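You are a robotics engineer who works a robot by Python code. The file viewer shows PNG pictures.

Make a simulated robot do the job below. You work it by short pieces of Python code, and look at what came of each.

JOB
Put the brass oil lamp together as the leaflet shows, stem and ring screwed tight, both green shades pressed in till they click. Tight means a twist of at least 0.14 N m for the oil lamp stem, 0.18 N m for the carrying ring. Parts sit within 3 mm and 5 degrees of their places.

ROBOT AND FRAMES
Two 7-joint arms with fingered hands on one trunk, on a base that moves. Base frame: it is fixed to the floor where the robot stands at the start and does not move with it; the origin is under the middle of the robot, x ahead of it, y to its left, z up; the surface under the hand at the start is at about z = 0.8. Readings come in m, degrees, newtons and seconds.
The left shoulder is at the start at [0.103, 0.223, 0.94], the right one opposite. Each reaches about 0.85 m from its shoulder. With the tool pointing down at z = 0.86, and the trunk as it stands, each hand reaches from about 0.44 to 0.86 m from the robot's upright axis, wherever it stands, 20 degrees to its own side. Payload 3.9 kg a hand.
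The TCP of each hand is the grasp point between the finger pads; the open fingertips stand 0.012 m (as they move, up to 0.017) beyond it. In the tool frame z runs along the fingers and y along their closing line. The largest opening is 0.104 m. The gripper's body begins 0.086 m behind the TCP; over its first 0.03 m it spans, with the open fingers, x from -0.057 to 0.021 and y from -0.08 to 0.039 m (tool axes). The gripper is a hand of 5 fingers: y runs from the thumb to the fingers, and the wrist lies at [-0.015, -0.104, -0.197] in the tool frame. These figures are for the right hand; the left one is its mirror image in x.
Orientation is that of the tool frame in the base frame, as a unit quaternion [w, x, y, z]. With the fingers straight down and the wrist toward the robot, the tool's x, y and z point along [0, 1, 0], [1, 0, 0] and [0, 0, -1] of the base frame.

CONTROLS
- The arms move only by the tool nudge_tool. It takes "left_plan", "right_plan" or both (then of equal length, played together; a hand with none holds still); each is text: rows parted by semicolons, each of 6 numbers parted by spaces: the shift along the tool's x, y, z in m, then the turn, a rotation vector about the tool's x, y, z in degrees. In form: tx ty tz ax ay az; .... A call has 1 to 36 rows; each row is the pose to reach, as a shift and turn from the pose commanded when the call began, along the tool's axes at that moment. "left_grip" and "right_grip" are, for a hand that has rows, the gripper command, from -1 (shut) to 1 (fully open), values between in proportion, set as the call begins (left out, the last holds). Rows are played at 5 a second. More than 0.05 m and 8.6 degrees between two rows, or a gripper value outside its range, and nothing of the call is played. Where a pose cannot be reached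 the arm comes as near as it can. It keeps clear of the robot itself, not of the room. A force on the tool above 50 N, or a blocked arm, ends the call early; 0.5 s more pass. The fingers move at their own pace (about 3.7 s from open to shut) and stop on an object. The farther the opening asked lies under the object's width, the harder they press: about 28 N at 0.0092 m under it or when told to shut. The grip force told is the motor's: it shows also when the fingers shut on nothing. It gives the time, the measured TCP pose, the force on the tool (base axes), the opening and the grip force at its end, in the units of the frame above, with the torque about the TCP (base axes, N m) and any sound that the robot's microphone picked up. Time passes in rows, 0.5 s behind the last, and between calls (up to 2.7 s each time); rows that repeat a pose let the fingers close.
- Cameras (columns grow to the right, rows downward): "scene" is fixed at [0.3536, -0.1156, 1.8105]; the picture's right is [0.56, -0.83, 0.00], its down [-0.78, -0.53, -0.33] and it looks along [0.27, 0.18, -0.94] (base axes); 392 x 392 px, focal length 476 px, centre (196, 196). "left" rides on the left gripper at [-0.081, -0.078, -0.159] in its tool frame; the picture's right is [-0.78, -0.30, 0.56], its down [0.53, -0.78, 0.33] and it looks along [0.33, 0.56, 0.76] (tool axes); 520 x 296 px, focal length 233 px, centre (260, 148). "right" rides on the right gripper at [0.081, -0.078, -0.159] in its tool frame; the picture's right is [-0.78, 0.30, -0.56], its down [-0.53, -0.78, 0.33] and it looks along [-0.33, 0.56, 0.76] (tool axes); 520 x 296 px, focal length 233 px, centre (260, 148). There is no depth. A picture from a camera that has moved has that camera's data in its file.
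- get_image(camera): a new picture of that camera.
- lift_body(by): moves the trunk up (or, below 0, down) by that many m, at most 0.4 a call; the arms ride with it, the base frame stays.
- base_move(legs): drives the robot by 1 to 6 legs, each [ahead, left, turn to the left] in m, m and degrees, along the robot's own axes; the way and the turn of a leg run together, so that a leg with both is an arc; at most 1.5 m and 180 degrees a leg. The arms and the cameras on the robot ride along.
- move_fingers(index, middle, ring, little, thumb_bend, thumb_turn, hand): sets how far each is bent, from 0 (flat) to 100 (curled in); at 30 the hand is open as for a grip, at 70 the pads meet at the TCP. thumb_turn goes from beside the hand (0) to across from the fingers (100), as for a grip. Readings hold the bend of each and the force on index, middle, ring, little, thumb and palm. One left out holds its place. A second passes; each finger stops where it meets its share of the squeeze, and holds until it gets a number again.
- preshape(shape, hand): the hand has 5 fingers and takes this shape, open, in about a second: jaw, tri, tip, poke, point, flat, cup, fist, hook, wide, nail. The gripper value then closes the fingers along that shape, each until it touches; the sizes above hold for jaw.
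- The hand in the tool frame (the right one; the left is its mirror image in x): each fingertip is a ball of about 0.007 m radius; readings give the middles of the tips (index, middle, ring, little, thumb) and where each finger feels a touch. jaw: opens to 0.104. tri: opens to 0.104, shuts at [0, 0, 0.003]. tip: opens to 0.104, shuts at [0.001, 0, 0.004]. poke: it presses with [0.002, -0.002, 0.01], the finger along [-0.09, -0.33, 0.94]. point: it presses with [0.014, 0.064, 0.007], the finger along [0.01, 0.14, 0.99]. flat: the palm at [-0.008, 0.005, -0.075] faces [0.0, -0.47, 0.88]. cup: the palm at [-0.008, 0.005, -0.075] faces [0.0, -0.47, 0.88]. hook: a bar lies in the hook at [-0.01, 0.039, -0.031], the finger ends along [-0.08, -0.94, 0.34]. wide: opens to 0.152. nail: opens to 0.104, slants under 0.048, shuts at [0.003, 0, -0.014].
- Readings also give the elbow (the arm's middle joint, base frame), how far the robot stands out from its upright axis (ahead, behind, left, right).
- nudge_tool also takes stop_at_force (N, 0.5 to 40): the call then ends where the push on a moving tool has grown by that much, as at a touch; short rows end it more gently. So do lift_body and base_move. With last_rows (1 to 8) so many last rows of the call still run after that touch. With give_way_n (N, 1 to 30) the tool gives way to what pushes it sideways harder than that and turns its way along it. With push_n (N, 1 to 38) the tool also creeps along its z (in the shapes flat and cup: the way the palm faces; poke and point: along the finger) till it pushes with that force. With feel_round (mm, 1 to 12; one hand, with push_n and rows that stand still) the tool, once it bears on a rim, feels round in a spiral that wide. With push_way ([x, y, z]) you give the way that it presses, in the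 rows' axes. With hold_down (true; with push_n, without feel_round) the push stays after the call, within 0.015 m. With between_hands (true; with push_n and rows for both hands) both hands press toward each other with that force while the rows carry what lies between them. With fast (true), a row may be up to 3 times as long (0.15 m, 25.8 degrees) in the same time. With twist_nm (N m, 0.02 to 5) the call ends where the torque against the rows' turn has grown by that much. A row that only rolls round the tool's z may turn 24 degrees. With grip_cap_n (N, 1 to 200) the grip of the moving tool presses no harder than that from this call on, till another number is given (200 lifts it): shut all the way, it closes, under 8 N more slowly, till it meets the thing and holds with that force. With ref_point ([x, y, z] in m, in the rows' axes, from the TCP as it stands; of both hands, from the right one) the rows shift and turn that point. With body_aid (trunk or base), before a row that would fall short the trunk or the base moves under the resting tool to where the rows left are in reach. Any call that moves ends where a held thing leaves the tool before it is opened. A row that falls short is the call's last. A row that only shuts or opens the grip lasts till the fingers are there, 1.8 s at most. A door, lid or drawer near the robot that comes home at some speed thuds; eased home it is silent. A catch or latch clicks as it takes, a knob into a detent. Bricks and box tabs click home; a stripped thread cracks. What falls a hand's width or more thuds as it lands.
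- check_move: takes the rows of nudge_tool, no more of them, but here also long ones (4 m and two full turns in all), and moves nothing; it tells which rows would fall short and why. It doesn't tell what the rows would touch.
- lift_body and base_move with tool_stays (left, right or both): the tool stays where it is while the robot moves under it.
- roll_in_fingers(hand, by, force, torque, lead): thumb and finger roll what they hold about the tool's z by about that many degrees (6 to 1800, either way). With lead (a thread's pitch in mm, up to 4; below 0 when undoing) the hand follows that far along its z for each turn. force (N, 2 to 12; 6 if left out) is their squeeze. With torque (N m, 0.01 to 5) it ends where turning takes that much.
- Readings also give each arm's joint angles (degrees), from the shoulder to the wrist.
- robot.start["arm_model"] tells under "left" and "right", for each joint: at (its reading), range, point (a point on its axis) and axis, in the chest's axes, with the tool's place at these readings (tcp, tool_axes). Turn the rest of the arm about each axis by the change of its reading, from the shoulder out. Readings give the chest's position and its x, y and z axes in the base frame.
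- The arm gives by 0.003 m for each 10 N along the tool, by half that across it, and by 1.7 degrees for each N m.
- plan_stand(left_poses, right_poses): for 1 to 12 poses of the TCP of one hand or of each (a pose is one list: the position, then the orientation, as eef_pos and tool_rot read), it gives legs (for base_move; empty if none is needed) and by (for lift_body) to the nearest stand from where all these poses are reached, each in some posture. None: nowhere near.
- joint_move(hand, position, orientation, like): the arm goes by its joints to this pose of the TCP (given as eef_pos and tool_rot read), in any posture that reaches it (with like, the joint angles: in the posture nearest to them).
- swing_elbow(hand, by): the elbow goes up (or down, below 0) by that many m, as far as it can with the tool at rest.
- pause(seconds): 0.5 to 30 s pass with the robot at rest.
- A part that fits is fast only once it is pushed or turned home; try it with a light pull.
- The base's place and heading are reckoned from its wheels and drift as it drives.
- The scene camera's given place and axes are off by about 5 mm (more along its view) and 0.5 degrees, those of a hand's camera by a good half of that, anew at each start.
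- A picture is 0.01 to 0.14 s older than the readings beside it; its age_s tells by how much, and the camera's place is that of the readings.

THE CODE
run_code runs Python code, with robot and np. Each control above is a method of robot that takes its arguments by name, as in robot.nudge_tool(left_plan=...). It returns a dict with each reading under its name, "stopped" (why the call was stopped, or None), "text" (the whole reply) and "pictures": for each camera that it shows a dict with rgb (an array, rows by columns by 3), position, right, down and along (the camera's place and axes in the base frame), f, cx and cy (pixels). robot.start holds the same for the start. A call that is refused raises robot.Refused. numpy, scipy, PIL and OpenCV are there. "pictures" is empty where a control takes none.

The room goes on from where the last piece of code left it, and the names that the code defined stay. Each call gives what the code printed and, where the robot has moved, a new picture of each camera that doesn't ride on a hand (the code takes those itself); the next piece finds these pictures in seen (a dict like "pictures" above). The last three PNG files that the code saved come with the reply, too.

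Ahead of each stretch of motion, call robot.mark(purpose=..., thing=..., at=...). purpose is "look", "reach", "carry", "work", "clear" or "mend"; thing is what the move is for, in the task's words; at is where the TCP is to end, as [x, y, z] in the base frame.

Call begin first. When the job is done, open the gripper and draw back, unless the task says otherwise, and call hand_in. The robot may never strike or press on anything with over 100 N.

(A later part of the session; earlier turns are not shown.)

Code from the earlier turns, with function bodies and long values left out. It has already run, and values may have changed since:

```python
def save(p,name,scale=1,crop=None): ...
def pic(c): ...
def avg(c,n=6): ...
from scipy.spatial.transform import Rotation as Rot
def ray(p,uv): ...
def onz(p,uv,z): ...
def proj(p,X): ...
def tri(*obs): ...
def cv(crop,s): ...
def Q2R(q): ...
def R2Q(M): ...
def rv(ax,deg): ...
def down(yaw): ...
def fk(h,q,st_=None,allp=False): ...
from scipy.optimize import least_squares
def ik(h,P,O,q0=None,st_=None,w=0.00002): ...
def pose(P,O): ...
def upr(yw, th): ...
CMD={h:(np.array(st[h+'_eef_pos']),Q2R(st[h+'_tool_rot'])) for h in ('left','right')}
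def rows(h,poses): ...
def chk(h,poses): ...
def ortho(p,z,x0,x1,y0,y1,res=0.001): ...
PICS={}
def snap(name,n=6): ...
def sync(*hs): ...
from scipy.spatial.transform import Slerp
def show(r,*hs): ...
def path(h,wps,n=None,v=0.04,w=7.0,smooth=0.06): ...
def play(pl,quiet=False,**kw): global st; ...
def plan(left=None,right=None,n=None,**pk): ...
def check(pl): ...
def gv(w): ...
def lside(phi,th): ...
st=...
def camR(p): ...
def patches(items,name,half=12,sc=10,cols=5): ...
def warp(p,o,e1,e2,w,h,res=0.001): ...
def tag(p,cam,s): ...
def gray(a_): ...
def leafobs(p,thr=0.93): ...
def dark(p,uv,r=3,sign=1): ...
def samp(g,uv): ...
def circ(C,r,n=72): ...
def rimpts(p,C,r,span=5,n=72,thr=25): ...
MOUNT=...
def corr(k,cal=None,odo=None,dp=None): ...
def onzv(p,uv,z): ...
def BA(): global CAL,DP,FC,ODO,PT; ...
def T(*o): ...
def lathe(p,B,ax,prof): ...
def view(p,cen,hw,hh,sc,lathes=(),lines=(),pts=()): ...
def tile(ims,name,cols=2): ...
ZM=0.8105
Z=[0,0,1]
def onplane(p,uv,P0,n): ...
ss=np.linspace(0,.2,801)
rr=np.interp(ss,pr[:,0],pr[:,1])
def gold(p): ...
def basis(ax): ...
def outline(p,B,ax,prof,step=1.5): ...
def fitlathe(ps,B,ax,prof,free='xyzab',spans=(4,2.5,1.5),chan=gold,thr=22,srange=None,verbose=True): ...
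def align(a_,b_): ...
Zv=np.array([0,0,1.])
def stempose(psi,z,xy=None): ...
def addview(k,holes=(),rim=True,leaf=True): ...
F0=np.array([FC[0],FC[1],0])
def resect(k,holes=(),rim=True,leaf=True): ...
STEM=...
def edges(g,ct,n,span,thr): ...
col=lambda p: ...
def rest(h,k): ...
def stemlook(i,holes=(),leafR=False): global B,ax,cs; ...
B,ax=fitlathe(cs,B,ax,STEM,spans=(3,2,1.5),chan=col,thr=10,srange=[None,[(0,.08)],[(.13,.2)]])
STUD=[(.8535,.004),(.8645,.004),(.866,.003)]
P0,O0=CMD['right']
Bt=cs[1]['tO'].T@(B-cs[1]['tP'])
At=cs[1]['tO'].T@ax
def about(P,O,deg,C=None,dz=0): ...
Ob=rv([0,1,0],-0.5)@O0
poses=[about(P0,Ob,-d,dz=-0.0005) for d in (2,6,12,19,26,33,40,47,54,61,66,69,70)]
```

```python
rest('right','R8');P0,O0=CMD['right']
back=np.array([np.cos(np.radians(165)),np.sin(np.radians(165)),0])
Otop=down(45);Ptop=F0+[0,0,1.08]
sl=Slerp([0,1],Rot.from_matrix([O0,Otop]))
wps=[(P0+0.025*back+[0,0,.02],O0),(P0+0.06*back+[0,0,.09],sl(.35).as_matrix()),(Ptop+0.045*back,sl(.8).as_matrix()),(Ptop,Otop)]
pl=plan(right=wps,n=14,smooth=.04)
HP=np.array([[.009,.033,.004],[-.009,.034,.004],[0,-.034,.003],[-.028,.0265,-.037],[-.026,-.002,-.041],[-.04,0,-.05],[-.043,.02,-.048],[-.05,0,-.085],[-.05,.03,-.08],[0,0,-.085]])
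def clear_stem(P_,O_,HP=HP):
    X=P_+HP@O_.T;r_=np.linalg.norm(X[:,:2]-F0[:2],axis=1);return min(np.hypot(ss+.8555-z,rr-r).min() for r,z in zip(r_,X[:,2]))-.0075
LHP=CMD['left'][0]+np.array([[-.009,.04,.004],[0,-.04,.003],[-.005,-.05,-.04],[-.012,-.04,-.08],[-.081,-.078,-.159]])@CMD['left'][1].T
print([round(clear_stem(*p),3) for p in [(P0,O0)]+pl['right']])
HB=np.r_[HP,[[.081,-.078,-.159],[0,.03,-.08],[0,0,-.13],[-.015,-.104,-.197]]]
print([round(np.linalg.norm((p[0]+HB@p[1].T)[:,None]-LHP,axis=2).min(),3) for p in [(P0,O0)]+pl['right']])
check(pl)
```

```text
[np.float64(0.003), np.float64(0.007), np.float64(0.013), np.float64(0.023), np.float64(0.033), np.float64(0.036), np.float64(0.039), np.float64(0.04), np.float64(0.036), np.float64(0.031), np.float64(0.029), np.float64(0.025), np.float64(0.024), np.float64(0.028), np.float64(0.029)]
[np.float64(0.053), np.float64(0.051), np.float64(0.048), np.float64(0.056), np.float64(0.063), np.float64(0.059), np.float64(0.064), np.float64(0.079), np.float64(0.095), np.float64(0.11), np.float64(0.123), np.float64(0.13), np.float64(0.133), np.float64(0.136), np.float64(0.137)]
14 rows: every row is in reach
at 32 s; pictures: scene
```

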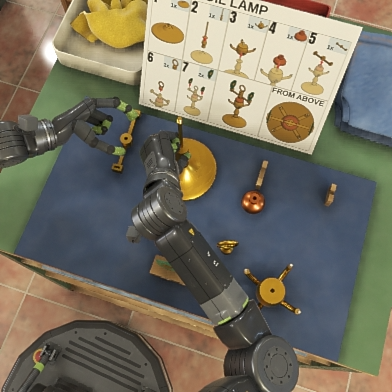

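```python
robot.mark(purpose='reach',thing='oil lamp stem (top of its rod)',at=(F0+[0,0,1.04]).tolist())
play({'right':[(P0,O0)]},right_grip=gv(.05))
if st['right_gripper_width']>.042:
    play(pl)
    if not st['stopped']:
        st=robot.preshape(shape='tip',hand='right');show(st,'right');print(st['right_fingertips'])
snap('L9');snap('R9');snap('S9');cs=[resect('L9'),resect('R9',['armhole']),corr('S9')]
B,ax=fitlathe(cs,F0+[0,0,.8555],Z,STEM,spans=(3,2,1.5),chan=col,thr=10,srange=[None,None,[(.5,.6)]])
tile([view(cs[0],B+.12*ax,110,75,3.5,[(B,ax,STEM)]),view(cs[1],B+.15*ax,110,75,3.5,[(B,ax,STEM)])],'a.png');print(cs[1]['tP'])
```

```text
t 35.0 stopped: None
  >> right joints allow a turn about the tool's z of: [120.0, -160.0]
  right pos [0.677, 0.1349, 0.9163] F [-3.7, 0.1, 1.2] T [0.01, -0.14, -0.01] w 0.0487 g 0.0 ff [0.0, 0.1, 0.0, 2.8, 0.1, 0.0] bend [51.0, 51.0, 95.0, 96.0, 51.0, 100.0] q [62.6, 26.8, -60.3, 100.3, 23.5, -60.8, -13.8]
    right_mean force [-0.22, -0.2, 0.0]
    right_touch [None, None, None, [-0.0429, 0.001, -0.0409], None]
    right joints allow a turn about the tool's z of [120.0, -160.0]
   off right [-0.0006  0.0006  0.0008] [-0.15 -0.    0.06]
t 38.8 stopped: None
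  >> right joints allow a turn about the tool's z of: [110.0, -60.0]
  right pos [0.6794, 0.1321, 1.0779] F [0.3, 0.0, 0.6] T [-0.01, 0.01, -0.01] w 0.0487 g 0.1 ff [0.0, 0.0, 0.0, 0.0, 0.0, 0.1] bend [51.0, 51.0, 95.0, 96.0, 51.0, 100.0] q [85.1, 12.5, -38.6, 71.2, 53.7, -93.9, 5.6]
    right joints allow a turn about the tool's z of [110.0, -60.0]
   off right [-0.0017  0.     -0.0021] [ 0.02 -0.26 -0.43]
t 39.7 stopped: None
  right pos [0.6782, 0.1317, 1.0795] F [0.0, 0.4, 0.2] T [0.0, 0.0, -0.04] w 0.0979 g 0.2 ff [0.0, 0.0, 0.1, 0.1, 0.0, 0.0] bend [31.0, 92.0, 95.0, 96.0, 33.0, 97.0] q [85.1, 12.6, -38.6, 71.3, 53.7, -94.0, 5.7]
[[0.0019, 0.0579, 0.0033], [-0.0092, -0.0043, -0.0456], [-0.0243, -0.0075, -0.0554], [-0.0359, -0.0083, -0.0623], [0.0006, -0.06, 0.0015]]
L9 22 49
  resect L9 [ 1.67  0.6   1.19  0.01 -0.05 -0.03] mad 0.20
R9 9 70
  resect R9 [-0.02  0.03  1.44  0.02 -0.02 -0.01] mad 0.22
fit [0.6806 0.1323 0.8552] [ 0.0042 -0.0041  1.    ] n [189, 100, 0] mad 0.34
[0.6792 0.1322 1.0802]
at 42 s; pictures: scene, a.png
```

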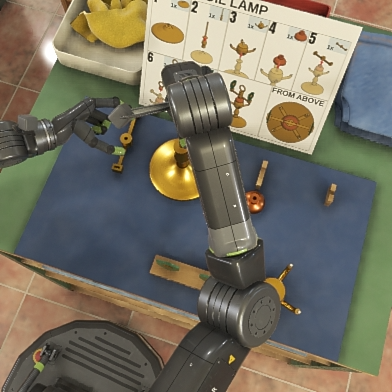

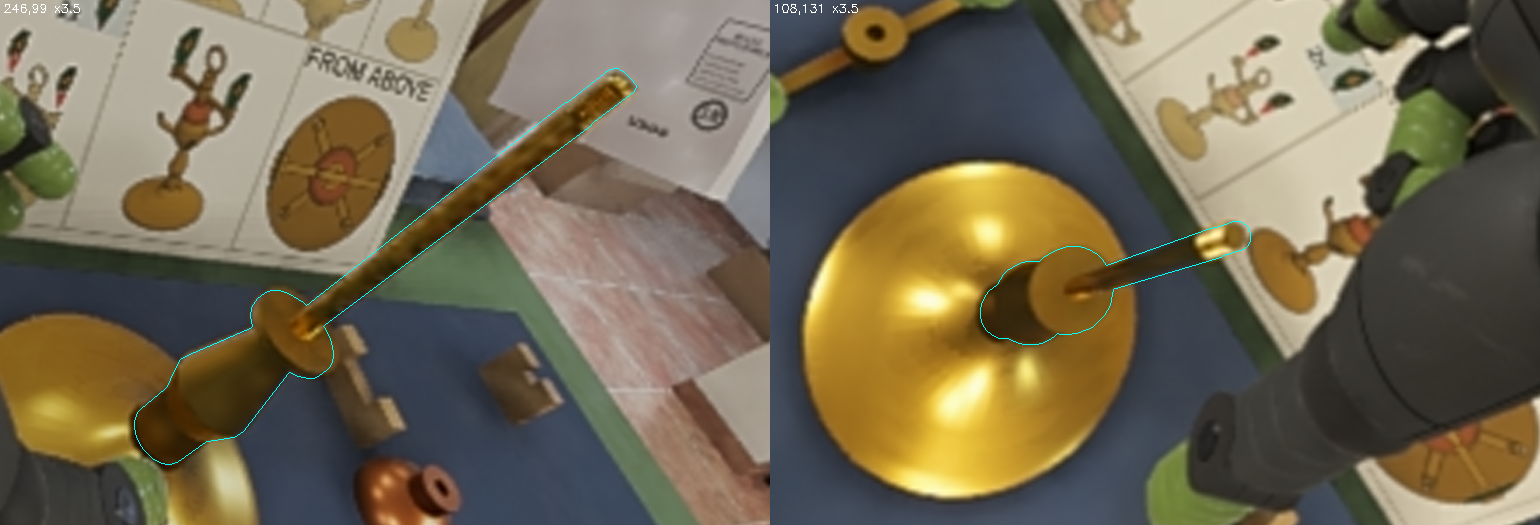

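```python
rest('right','R9');Pr=np.array([.6813,.1317,1.040])-Otop@[.001,0,0]
play(plan(right=[(Pr,Otop)],n=12),right_grip=gv(.016))
robot.mark(purpose='work',thing='oil lamp stem',at=Pr.tolist())
if not st['stopped']:
    st=robot.roll_in_fingers(hand='right',by=900,force=8,torque=0.19,lead=1.25);show(st,'right');print(st['right_fingertips'],st['right_tool_rot'])
snap('L10');snap('R10');cs=[resect('L10'),resect('R10',['armhole'])]
B,ax=fitlathe(cs,F0+[0,0,.854],Z,STEM,spans=(3,2,1.5),chan=col,thr=10)
tile([view(cs[0],B+.12*ax,110,75,3.5,[(B,ax,STEM)]),view(cs[1],B+.15*ax,110,75,3.5,[(B,ax,STEM)])]+[view(corr(k),F0+[0,0,.86],38,26,10) for k in ('L9','L10')],'a.png');print(cs[1]['tP'])
```

```text
t 47.8 stopped: None
  >> right joints allow a turn about the tool's z of: [110.0, -60.0]
  right pos [0.6827, 0.133, 1.0382] F [0.7, 0.0, 0.8] T [0.04, 0.0, 0.02] w 0.0134 g 0.0 ff [0.0, 0.0, 0.0, 0.1, 0.1, 0.1] bend [63.0, 93.0, 95.0, 96.0, 65.0, 100.0] q [80.3, 13.6, -39.3, 73.3, 52.5, -90.8, 4.9]
    right joints allow a turn about the tool's z of [110.0, -60.0]
   off right [ 0.0007  0.002  -0.0018] [-0.09 -0.21  0.08]
t 78.5 stopped: the grip shut on nothing
  >> fingers rolled: 370.0
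  >> strokes: 8
  >> stopped: the grip shut on nothing
  right pos [0.6856, 0.1366, 1.0363] F [3.0, 1.2, 0.4] T [-0.02, 0.02, 0.02] w 0.0004 g 9.2 ff [0.0, 0.0, 0.0, 0.0, 0.1, 0.0] bend [70.0, 98.0, 100.0, 100.0, 71.0, 100.0] q [103.7, -13.7, -79.6, 22.9, 49.6, -114.9, 105.4]
    right_mean force [2.65, 0.11, -0.19]
[[0.0024, 0.0051, 0.0026], [-0.0095, -0.0041, -0.0548], [-0.025, -0.0067, -0.0636], [-0.0366, -0.0074, -0.0673], [0.0, -0.0045, 0.0016]] [-0.002, 0.985, 0.175, 0.002]
L10 22 51
  resect L10 [ 0.37 -0.02  1.86 -0.06 -0.13 -0.06] mad 0.20
Traceback (most recent call last):
  File "code34", line 7, in <module>
    snap('L10');snap('R10');cs=[resect('L10'),resect('R10',['armhole'])]
                                              ~~~~~~^^^^^^^^^^^^^^^^^^^
  File "code26", line 3, in resect
    addview(k,holes,rim,leaf);o=OBS[k];ns=list(o)
    ~~~~~~~^^^^^^^^^^^^^^^^^^
  File "code25", line 18, in addview
    for n_ in holes: o[n_]=dark(c_,proj(c_,PT[n_]),max(3,1.35*.0043*c_['f']/((PT[n_]-c_['position'])@c_['along'])))
                           ~~~~^^^^^^^^^^^^^^^^^^^^^^^^^^^^^^^^^^^^^^^^^^^^^^^^^^^^^^^^^^^^^^^^^^^^^^^^^^^^^^^^^^^^
  File "code16", line 30, in dark
    w=np.clip(np.percentile(v,70)-0.15*(np.percentile(v,70)-v.min())-v,0,None);uv=np.array([(w*(X[m]+.5)).sum(),(w*(Y[m]+.5)).sum()])/w.sum()
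              ~~~~~~~~~~~~~^^^^^^
IndexError: index -1 is out of bounds for axis 0 with size 0
at 78 s; pictures: scene
```

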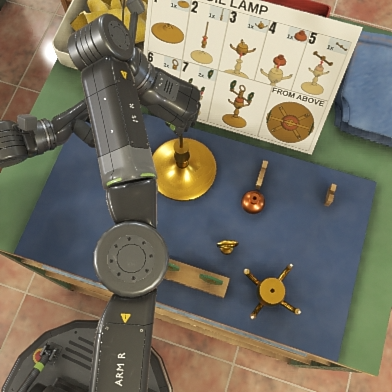

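```python
print(st['text'])
snap('S10');save(PICS['L10'],'l.png',2.5);save(PICS['R10'],'r.png',2.5)
tile([view(corr(k),F0+[0,0,.84],60,45,6,lines=[circ(FC[:3],FC[3])]) for k in ('L9','L10','S0','S10')],'a.png')
```

```text
t: 78.5
left_eef_pos: [0.6345, 0.2348, 0.9583]
left_tool_rot: [0.441, 0.483, 0.692, -0.306]
left_contact_force: [0.0, 0.5, -0.5]
left_mean force: [-0.05, -0.07, 0.09]
left_torque: [-0.01, -0.04, -0.03]
left_gripper_width: 0.0653
left_grasp_force: 0.0
left_shape: tri
left_bend: [45.0, 45.0, 95.0, 96.0, 45.0, 99.0]
left_finger forces: [0.1, 0.0, 0.0, 0.0, 0.0, 0.1]
left_fingertips: [[-0.0094, 0.0387, 0.0039], [0.0081, 0.0398, 0.0039], [0.025, -0.0068, -0.0546], [0.0371, -0.0081, -0.0606], [0.0, -0.0393, 0.0032]]
left_joint angles: [57.0, 39.6, -55.3, 100.6, 47.4, -33.2, 90.6]
left_elbow: [0.2259, 0.5435, 0.9729]
right_eef_pos: [0.6856, 0.1366, 1.0363]
right_tool_rot: [-0.002, 0.985, 0.175, 0.002]
right_contact_force: [3.0, 1.2, 0.4]
right_mean force: [2.65, 0.11, -0.19]
right_torque: [-0.02, 0.02, 0.02]
right_gripper_width: 0.0004
right_grasp_force: 9.2
right_shape: tip
right_bend: [70.0, 98.0, 100.0, 100.0, 71.0, 100.0]
right_finger forces: [0.0, 0.0, 0.0, 0.0, 0.1, 0.0]
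right_fingertips: [[0.0024, 0.0051, 0.0026], [-0.0095, -0.0041, -0.0548], [-0.025, -0.0067, -0.0636], [-0.0366, -0.0074, -0.0673], [0.0, -0.0045, 0.0016]]
right_joint angles: [103.7, -13.7, -79.6, 22.9, 49.6, -114.9, 105.4]
right_elbow: [0.4152, 0.02, 1.1776]
trunk travel left (down, up): [-0.243, 0.149]
robot x, y, heading: [0.0576, 0.0878, 10.2]
stands out: [0.659, 0.396, 0.5, 0.287]
chest position: [0.053, 0.088, 1.1286]
chest axes: [[0.9811, 0.1746, -0.0829], [-0.1754, 0.9845, -0.0015], [0.0814, 0.016, 0.9966]]
fingers rolled: 370.0
strokes: 8
stopped: the grip shut on nothing
at 78 s; pictures: l.png, r.png, a.png
```

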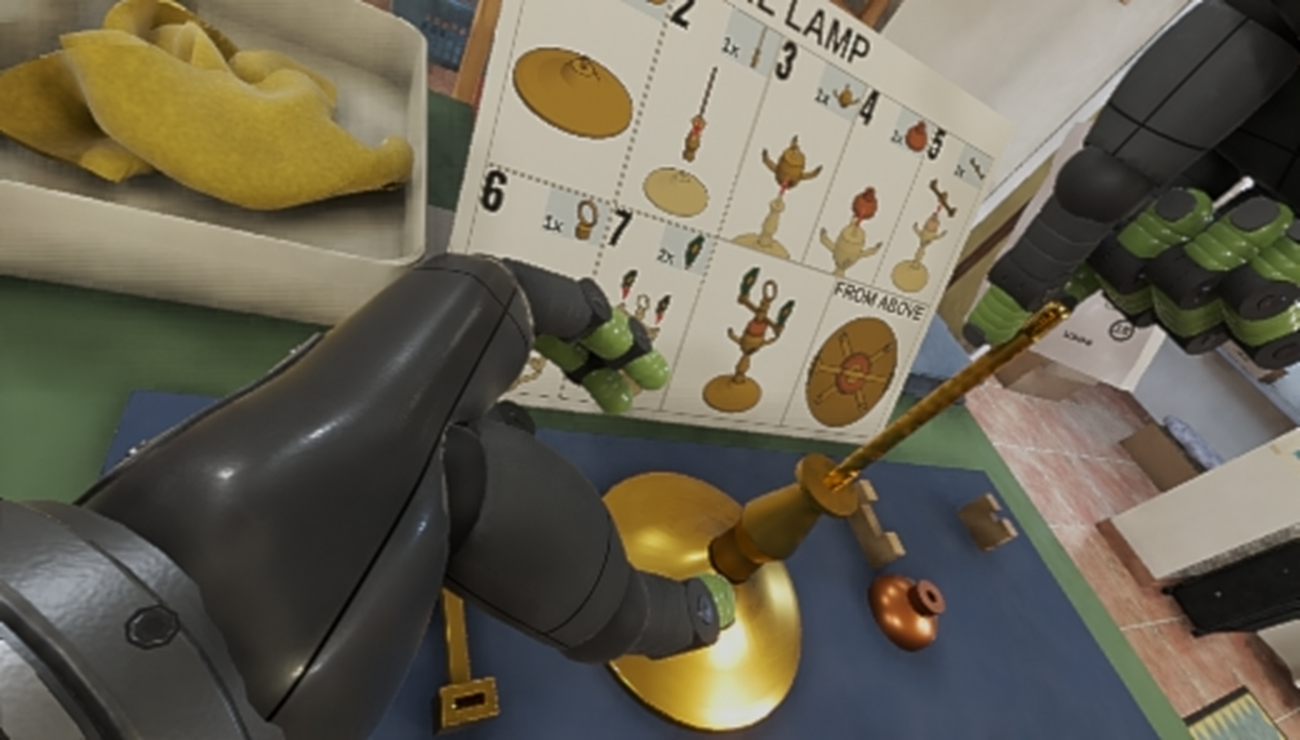

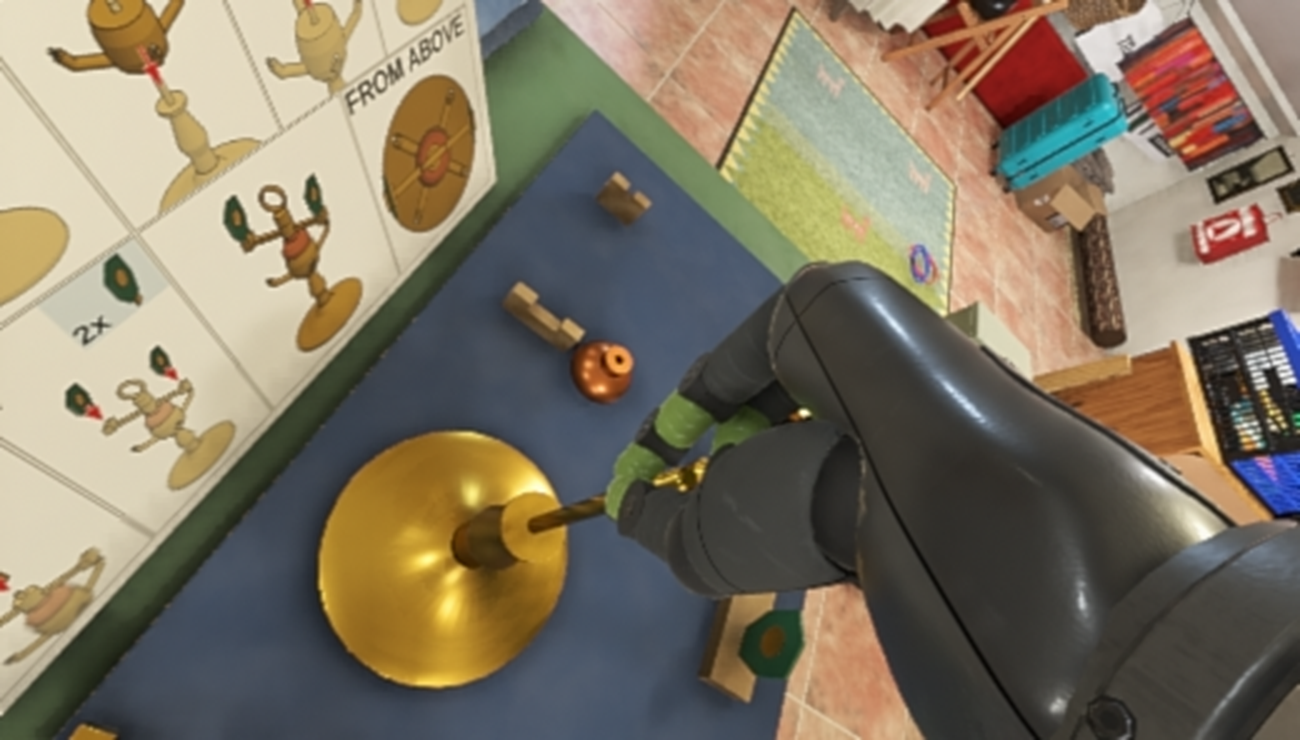

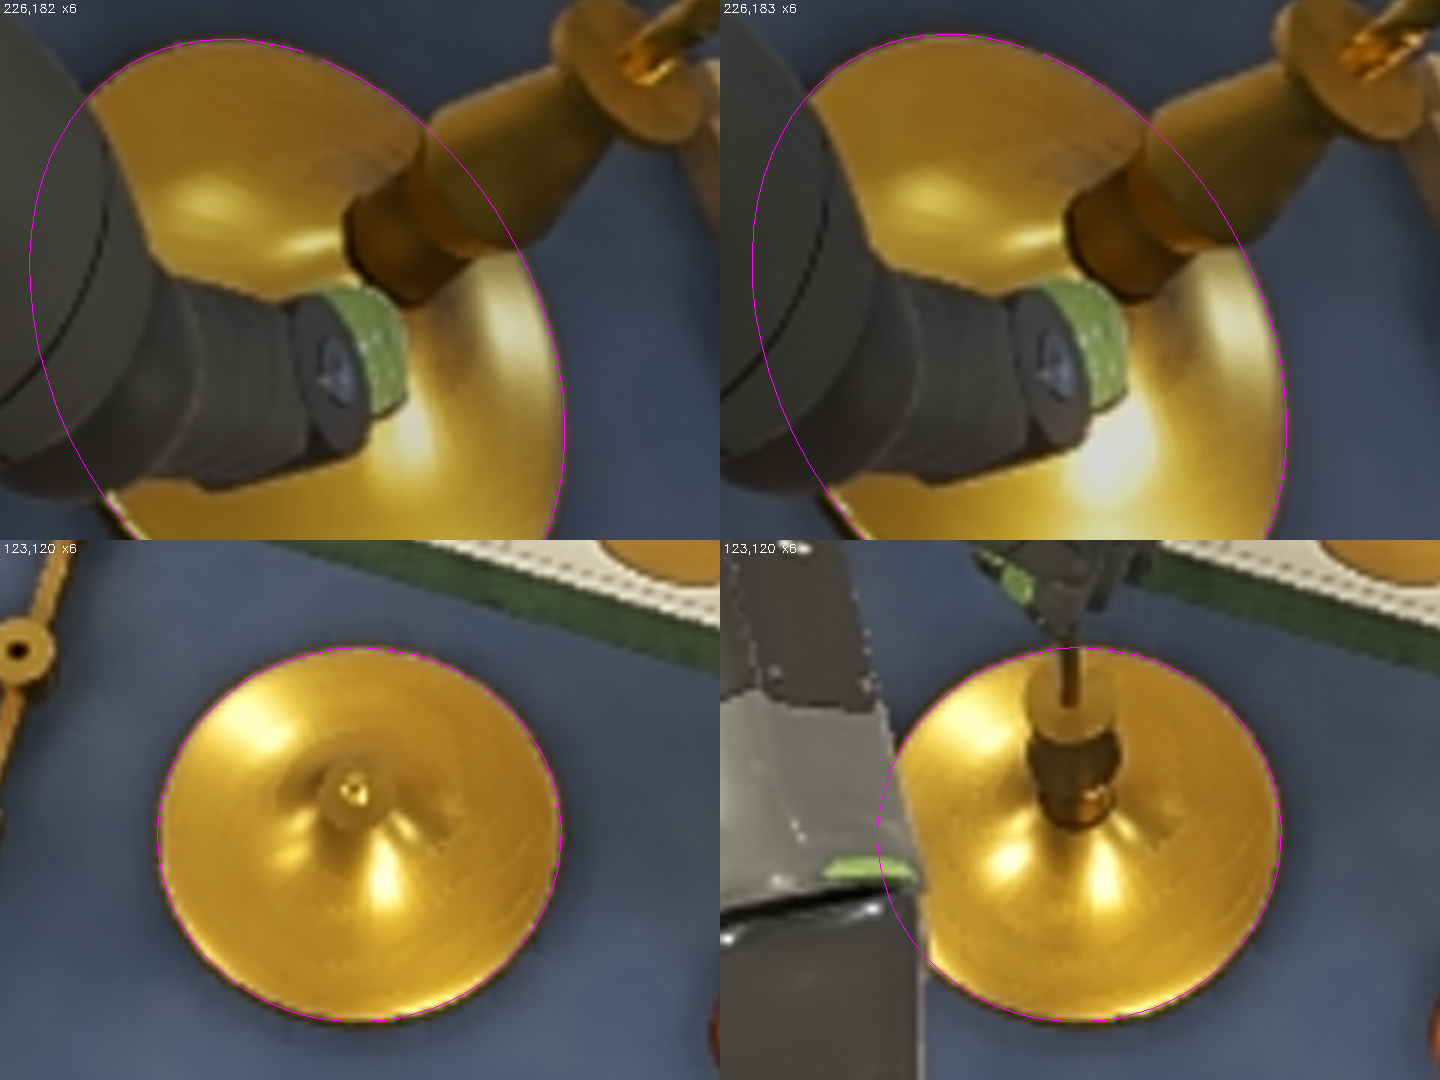

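```python
cs=[resect('L10',['caphole'],rim=False),resect('R10',['caphole'],rim=False),corr('S10')]
B,ax=fitlathe(cs,F0+[0,0,.854],[-.015,0,1],STEM,spans=(3,2,1.5),chan=col,thr=10,srange=[None,[(0,.16)],[(0,.12)]])
for c_ in cs:
    rp=rimpts(c_,FC[:3],FC[3],span=3);Y=onzv(c_,rp,FC[2]);e=np.linalg.norm(Y[:,:2]-FC[:2],axis=1)-FC[3];an=np.degrees(np.arctan2(*(Y[:,:2]-FC[:2]).T[::-1]))
    print([(int(a_),round(1e3*float(x),1)) for a_,x in zip(an[::5],e[::5])])
tile([view(cs[0],B+.12*ax,110,75,3.5,[(B,ax,STEM)]),view(cs[1],B+.15*ax,110,75,3.5,[(B,ax,STEM)]),view(cs[0],B+.2*ax,55,37,7,[(B,ax,STEM)]),view(cs[1],B+.19*ax,55,37,7,[(B,ax,STEM)])],'a.png')
print(cs[1]['tP'],cs[1]['tO'].T@(B+.18*ax-cs[1]['tP']))
save(PICS['R10'],'b.png',7,(0,0,200,200));save(PICS['R10'],'c.png',12,(270,225,335,290))
```

```text
L10 23 51
  resect L10 [ 0.2  -0.12  1.85 -0.05 -0.14 -0.03] mad 0.13
R10 1 0
  resect R10 [ 0.02  0.28 -0.22  0.02 -0.    0.  ] mad 0.18
fit [0.6805 0.1328 0.8559] [ 0.0047 -0.0086  1.    ] n [184, 81, 31] mad 0.30
[(0, -0.4), (25, -0.2), (50, -0.2), (144, 0.3), (170, -0.3), (-164, -0.1), (-139, 0.1), (-114, -0.0), (-90, -0.4), (-65, -2.0), (-9, 0.0)]
[(0, -0.7), (25, -0.9), (50, -1.0), (75, -0.8), (99, -0.9), (124, -1.0), (149, -0.3), (174, -0.5), (-160, -0.2), (-134, -0.4), (-105, 0.4), (-80, 0.0), (-55, 0.2), (-30, 0.0), (-4, -0.5)]
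[(0, -0.0), (25, 0.3), (50, 0.0), (74, 0.5), (100, -1.2), (179, -0.2), (-155, -0.0), (-130, 0.2), (-105, 0.2), (-80, -0.0), (-55, -0.7), (-29, -0.0), (-5, -0.2)]
[0.6868 0.1367 1.038 ] [-0.007   0.0032  0.0021]
at 78 s; pictures: a.png, b.png, c.png
```

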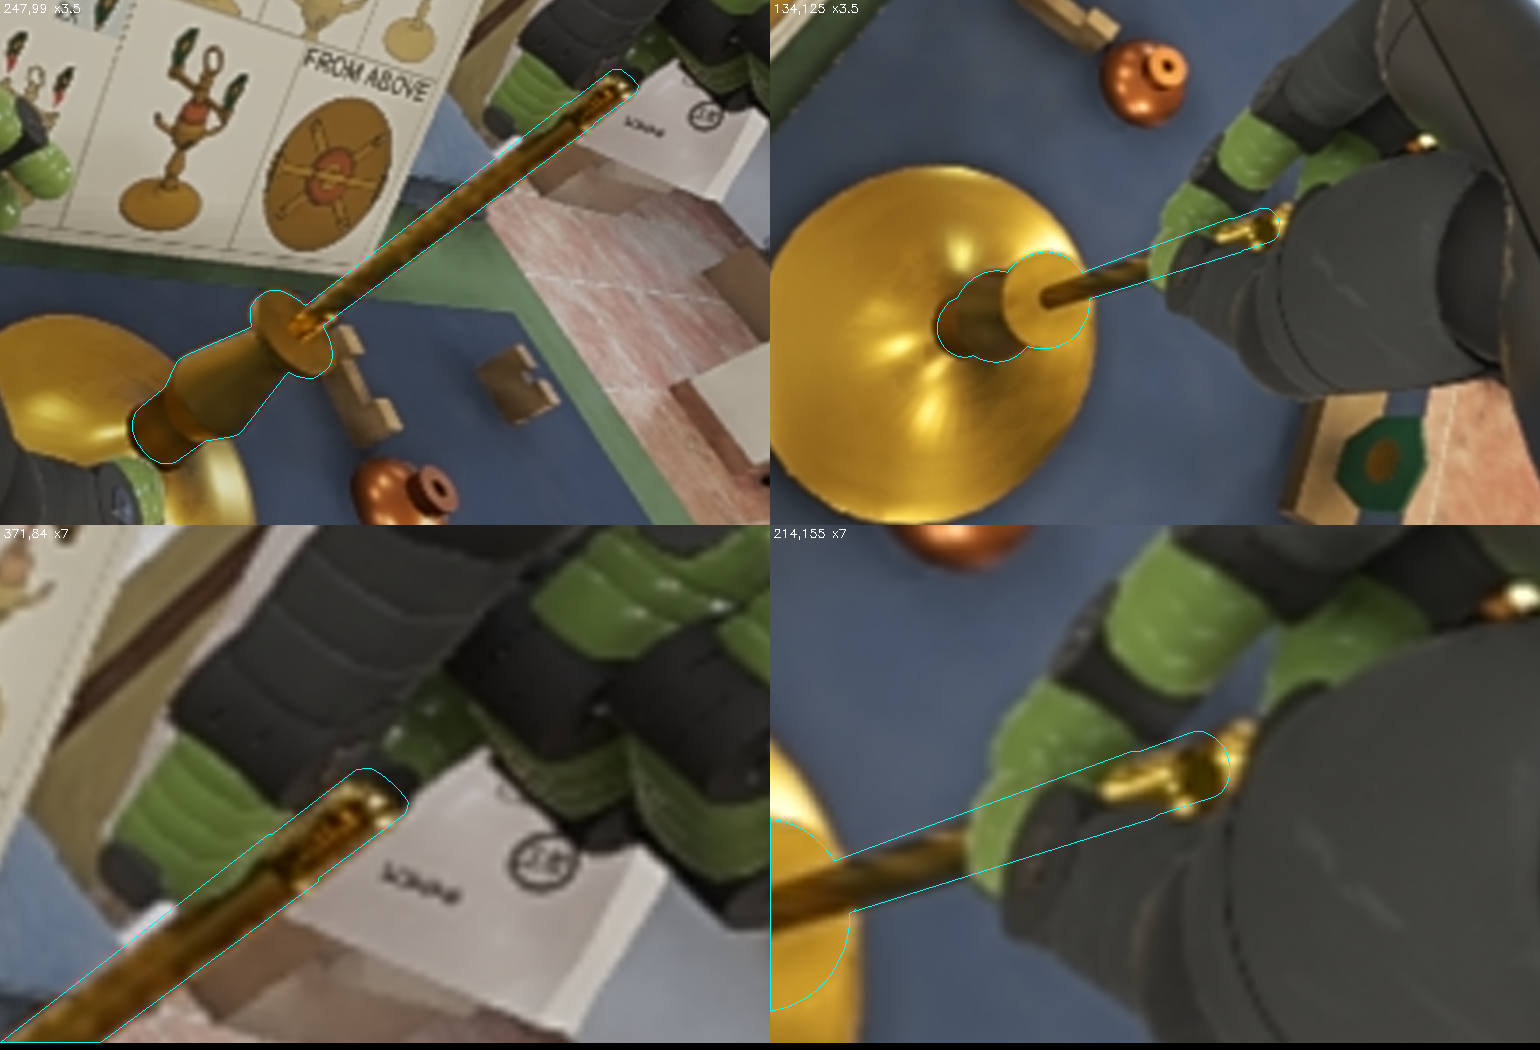

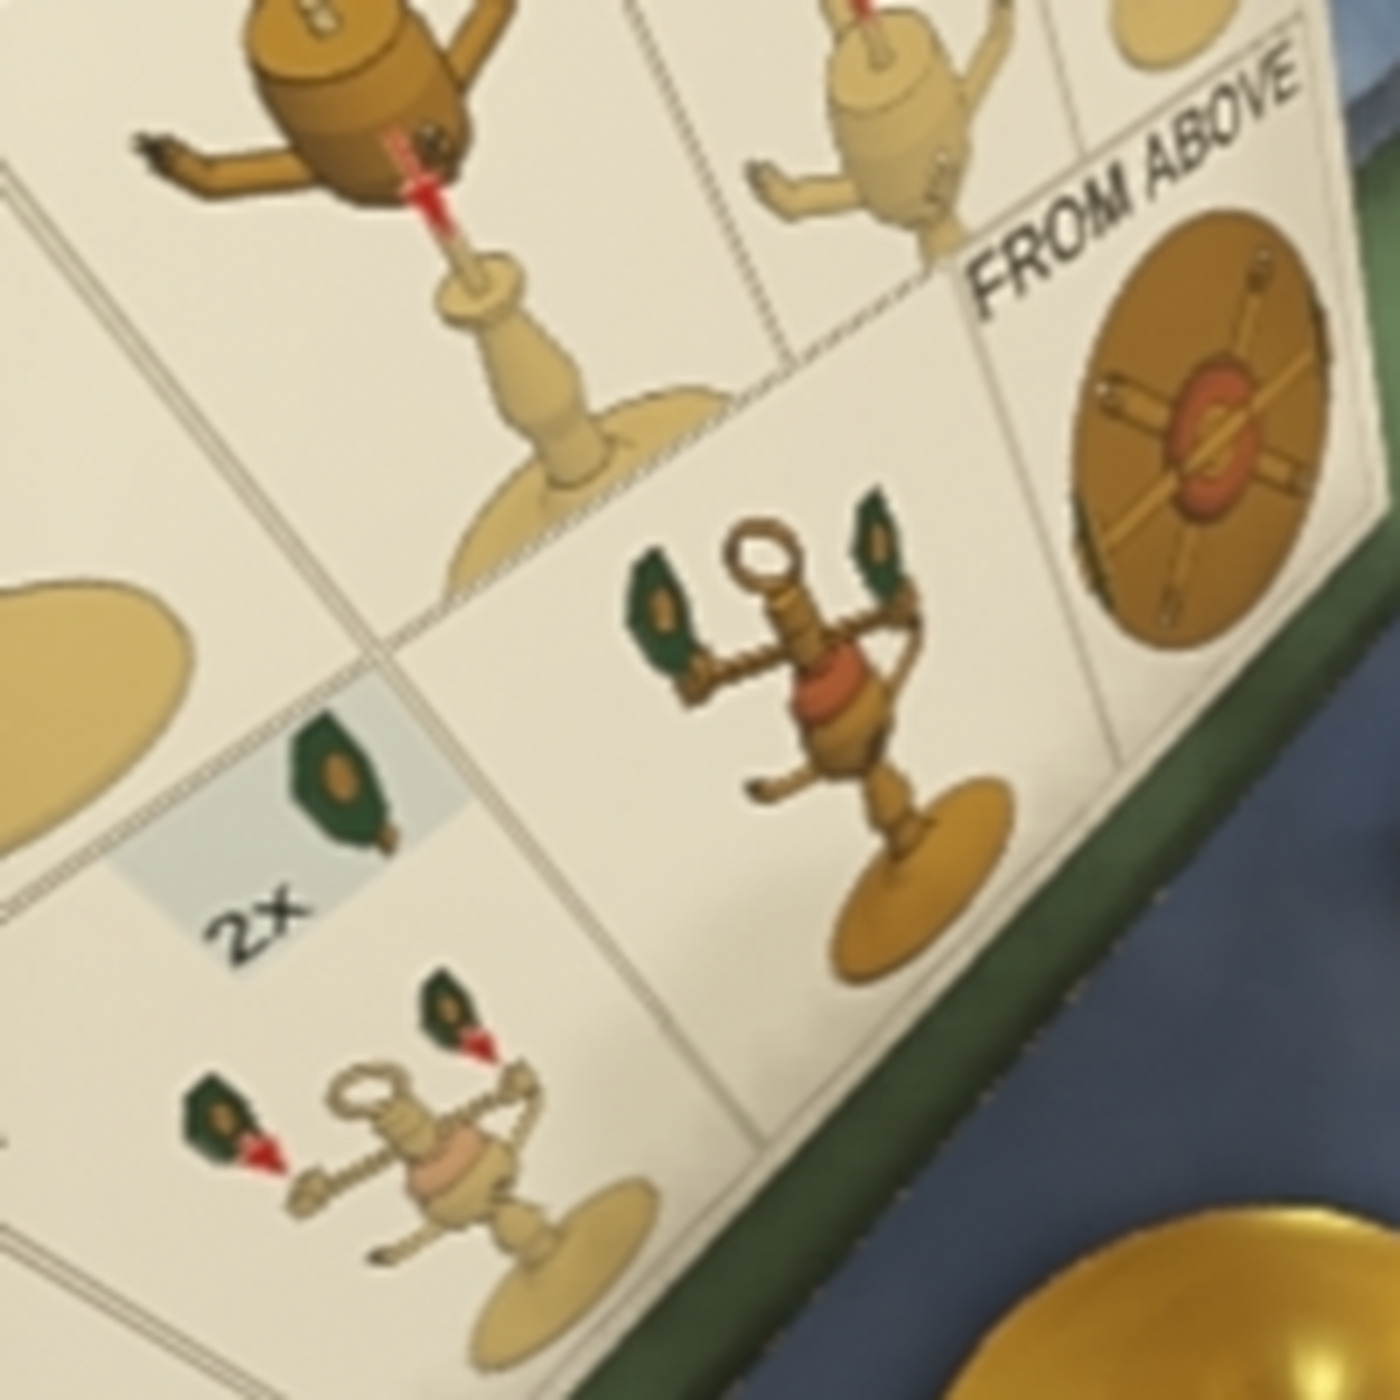

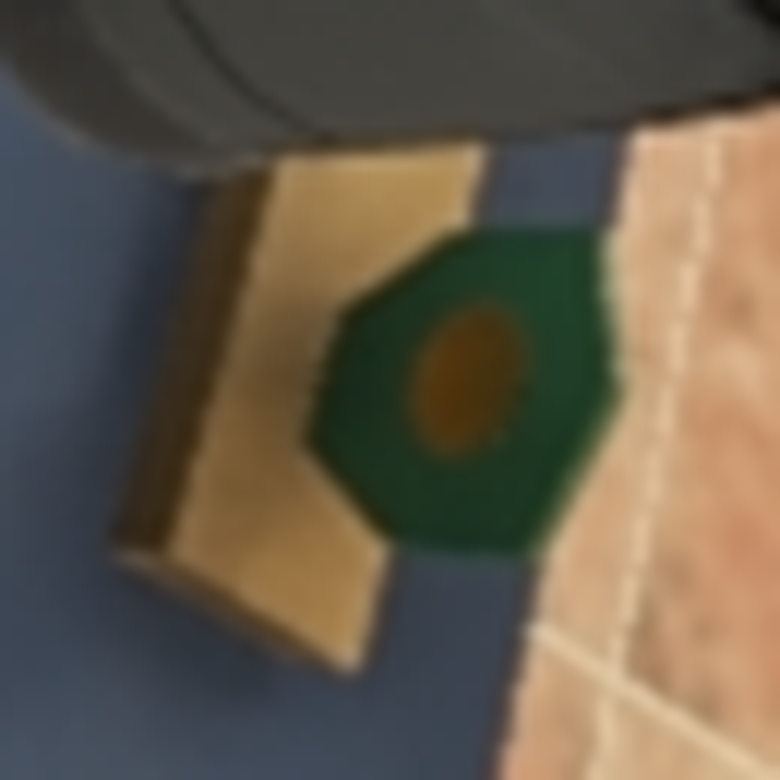

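```python
def zshift(k1,k2,X,hs=9):
    # vertical shift (m) of what is seen round X between two pictures from about the same place
    c1,c2=corr(k1),corr(k2);v=X-c1['position'];ex=np.cross(Zv,v);ex/=np.linalg.norm(ex)
    U,V=np.meshgrid(np.arange(-hs,hs+.1,.5)*1e-3,np.arange(-hs,hs+.1,.5)*1e-3);Y=X+U[...,None]*ex+V[...,None]*Zv
    g=lambda c_,Y:np.stack([samp(c_['rgb'][...,j],proj(c_,Y)) for j in (2,)],-1).ravel()
    g1=g(c1,Y);s=least_squares(lambda d:g(c2,Y+1e-3*(d[0]*ex+d[1]*Zv))*(1+d[2])-g1,[0,0,0],diff_step=None,loss='soft_l1',f_scale=5);return s.x[:2].round(2)
for k in ('L7','L8','L10'): print(k,zshift('L9',k,np.array([.6814,.1315,1.054]),6))
rest('right','R10');rest('left','L10');P0,O0=CMD['right']
FN=np.r_[PT['fonthole'][:2],ZM]
cS=corr('S1');sp=[onz(cS,(238+(x-396)/6,259+(y-396)/6),.857) for x,y in ((448,470),(716,434),(763,712),(483,744))]
ang=[np.degrees(np.arctan2(*(s_-FN)[1::-1])) for s_ in sp];print(sp,ang)
YF=np.mean([(a_+45)%90-45 for a_ in ang])+45;print('font grip yaw',YF)
Pf=FN+[0,0,.105]
pl=plan(right=[(P0+[-.002,-.003,.004],down(-62)),(P0+[-.005,-.005,.04],down(-35)),(P0+[-.04,-.08,.045],down(-5)),(Pf+[.02,.04,.05],down(YF-8)),(Pf,down(YF))],n=22,smooth=.04)
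HT=np.array([[-.009,.0265,-.037],[-.009,-.002,-.038],[-.028,.0265,-.037]])
print([round(clear_stem(*p,HT),3) for p in pl['right']])
robot.mark(purpose='reach',thing='oil font with the spouts',at=Pf.tolist())
if check(pl):
    play({'right':[(P0,O0)]},right_grip=gv(.025))
    play(pl,right_grip=gv(.08))
    q=None
    for phi in range(30,-140,-15):
        O_=lside(phi,35);P_=F0+[0,0,.888]-O_@[0,0,.002];q,e=ik('left',P_,O_,q);pts=fk('left',q,allp=True)[2];print(phi,q.round(),round(e,4),'j7',pts[6],'wrist',pts[5],'elbow',pts[3],'cam',P_+O_@MOUNT['left'][0])
```

```text
L7 [0.2  0.29]
L8 [ 0.12 -0.03]
L10 [-0.39 -0.  ]
[array([ 0.5561, -0.1082,  0.857 ]), array([ 0.6162, -0.1765,  0.857 ]), array([ 0.5459, -0.2346,  0.857 ]), array([ 0.4868, -0.1644,  0.857 ])] [np.float64(85.01257329095313), np.float64(-5.332977928155457), np.float64(-94.22831826788995), np.float64(174.6917611063136)]
font grip yaw 40.03575955030533
[np.float64(0.013), np.float64(0.015), np.float64(0.017), np.float64(0.022), np.float64(0.03), np.float64(0.039), np.float64(0.048), np.float64(0.055), np.float64(0.063), np.float64(0.075), np.float64(0.087), np.float64(0.099), np.float64(0.116), np.float64(0.141), np.float64(0.169), np.float64(0.2), np.float64(0.231), np.float64(0.253), np.float64(0.268), np.float64(0.279), np.float64(0.286), np.float64(0.288)]
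22 rows: every row is in reach
t 80.5 stopped: None
  >> right joints allow a turn about the tool's z of: [0.0, -170.0]
  right pos [0.683, 0.1334, 1.0368] F [0.1, 0.1, 0.8] T [0.0, 0.0, -0.01] w 0.0244 g 0.1 ff [0.0, 0.1, 0.1, 0.0, 0.0, 0.0] bend [59.0, 93.0, 95.0, 96.0, 60.0, 100.0] q [103.5, -13.2, -79.5, 23.9, 49.7, -115.3, 105.8]
    right_mean force [0.69, 0.04, -0.05]
    right joints allow a turn about the tool's z of [0.0, -170.0]
   off right [-0.0038 -0.0033 -0.0012] [-0.1   0.08 -0.18]
t 85.9 stopped: None
  >> right joints allow a turn about the tool's z of: [150.0, -180.0]
  right pos [0.5486, -0.1737, 0.9157] F [0.0, -1.0, 0.3] T [0.01, 0.01, 0.04] w 0.0819 g 0.1 ff [0.0, 0.0, 0.1, 0.1, 0.0, 0.0] bend [39.0, 93.0, 95.0, 96.0, 39.0, 99.0] q [86.1, 84.4, -82.7, 115.8, 87.8, -52.3, 1.7]
    right joints allow a turn about the tool's z of [150.0, -180.0]
   off right [-0.002  -0.0034  0.0002] [0.2  0.16 0.06]
30 [  71.  -23.  -73.   41.   -2. -111.  172.] 0.036 j7 [0.5687 0.0358 0.9739] wrist [ 0.5482 -0.0074  1.001 ] elbow [0.3427 0.215  1.0132] cam [0.6461 0.0218 1.047 ]
15 [  73.  -23.  -80.   40.    3. -106.  170.] 0.0 j7 [0.5683 0.028  0.9648] wrist [ 0.5422 -0.0132  0.99  ] elbow [0.3446 0.2148 1.0187] cam [0.6187 0.0346 1.047 ]
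0 [  72.  -10.  -83.   64.    3. -103.  165.] 0.0 j7 [0.5452 0.0607 0.9648] wrist [0.5093 0.0276 0.99  ] elbow [0.3528 0.2869 1.0026] cam [0.5956 0.0541 1.047 ]
-15 [ 72.   0. -85.  78.   4. -93. 159.] 0.0 j7 [0.5314 0.0983 0.9648] wrist [0.4881 0.0756 0.99  ] elbow [0.3508 0.3456 1.0003] cam [0.5783 0.0789 1.047 ]
-30 [ 73.   9. -86.  86.   6. -80. 154.] 0.0 j7 [0.5277 0.1382 0.9648] wrist [0.4801 0.1275 0.99  ] elbow [0.3423 0.397  1.0054] cam [0.5681 0.1073 1.047 ]
-45 [ 75.  17. -88.  90.  10. -62. 146.] 0.0 j7 [0.5345 0.1777 0.9648] wrist [0.4857 0.1797 0.99  ] elbow [0.331  0.4389 1.0165] cam [0.5655 0.1374 1.047 ]
-60 [ 78.  22. -91.  88.  18. -42. 137.] 0.0 j7 [0.5513 0.214  0.9648] wrist [0.5047 0.2286 0.99  ] elbow [0.3235 0.4671 1.0362] cam [0.5708 0.1671 1.047 ]
-75 [  88.   23. -105.   81.   31.  -18.  129.] 0.0 j7 [0.577  0.2448 0.9648] wrist [0.5357 0.271  0.99  ] elbow [0.3311 0.4734 1.0848] cam [0.5836 0.1944 1.047 ]
-90 [  99.   16. -125.   68.   30.   11.  140.] 0.0 j7 [0.6097 0.2679 0.9648] wrist [0.5766 0.3039 0.99  ] elbow [0.3494 0.4421 1.1353] cam [0.6031 0.2175 1.047 ]
-105 [  97.    9. -132.   48.   23.   37.  146.] 0.0 j7 [0.6473 0.2818 0.9648] wrist [0.6246 0.325  0.99  ] elbow [0.3639 0.4029 1.1234] cam [0.6279 0.2348 1.047 ]
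-120 [  85.   -5. -135.    7.   19.   70.  150.] 0.0073 j7 [0.6779 0.2849 0.9667] wrist [0.6658 0.3322 0.992 ] elbow [0.3697 0.322  1.0557] cam [0.6563 0.2451 1.047 ]
-135 [  86.   -6. -135.    7.   17.   76.  144.] 0.0413 j7 [0.6745 0.2798 0.9766] wrist [0.6682 0.3276 1.003 ] elbow [0.3709 0.3194 1.0612] cam [0.6864 0.2477 1.047 ]
at 86 s; pictures: scene
```

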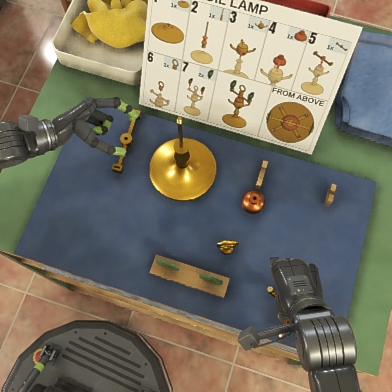

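```python
snap('L11');snap('R11');snap('S11');resect('L11',['caphole']);resect('L9',['caphole']);resect('L7')
for k in ('L7','L11'): print(k,zshift('L9',k,np.array([.6814,.1315,1.054]),6),zshift('L9',k,np.array([.6811,.1321,.935]),20))
tile([view(corr(k),F0+[0,0,1.05],20,20,12,[(F0+[0,0,.855],Z,STEM)]) for k in ('L7','L9','L11')]+[view(corr(k),F0+[0,0,.86],20,20,12) for k in ('L7','L9','L11')],'a.png',3)
save(PICS['R11'],'r.png',2.5)
```

```text
L11 23 50
  resect L11 [-0.46  0.77  0.13 -0.01  0.02 -0.01] mad 0.19
L9 23 52
  resect L9 [ 1.68  0.66  1.29 -0.   -0.02 -0.04] mad 0.21
L7 22 52
  resect L7 [ 1.68  0.59  1.17  0.01 -0.04 -0.05] mad 0.18
L7 [0.11 0.16] [-0.25  0.46]
L11 [ 0.25 -0.28] [0.03 0.08]
at 86 s; pictures: a.png, r.png
```

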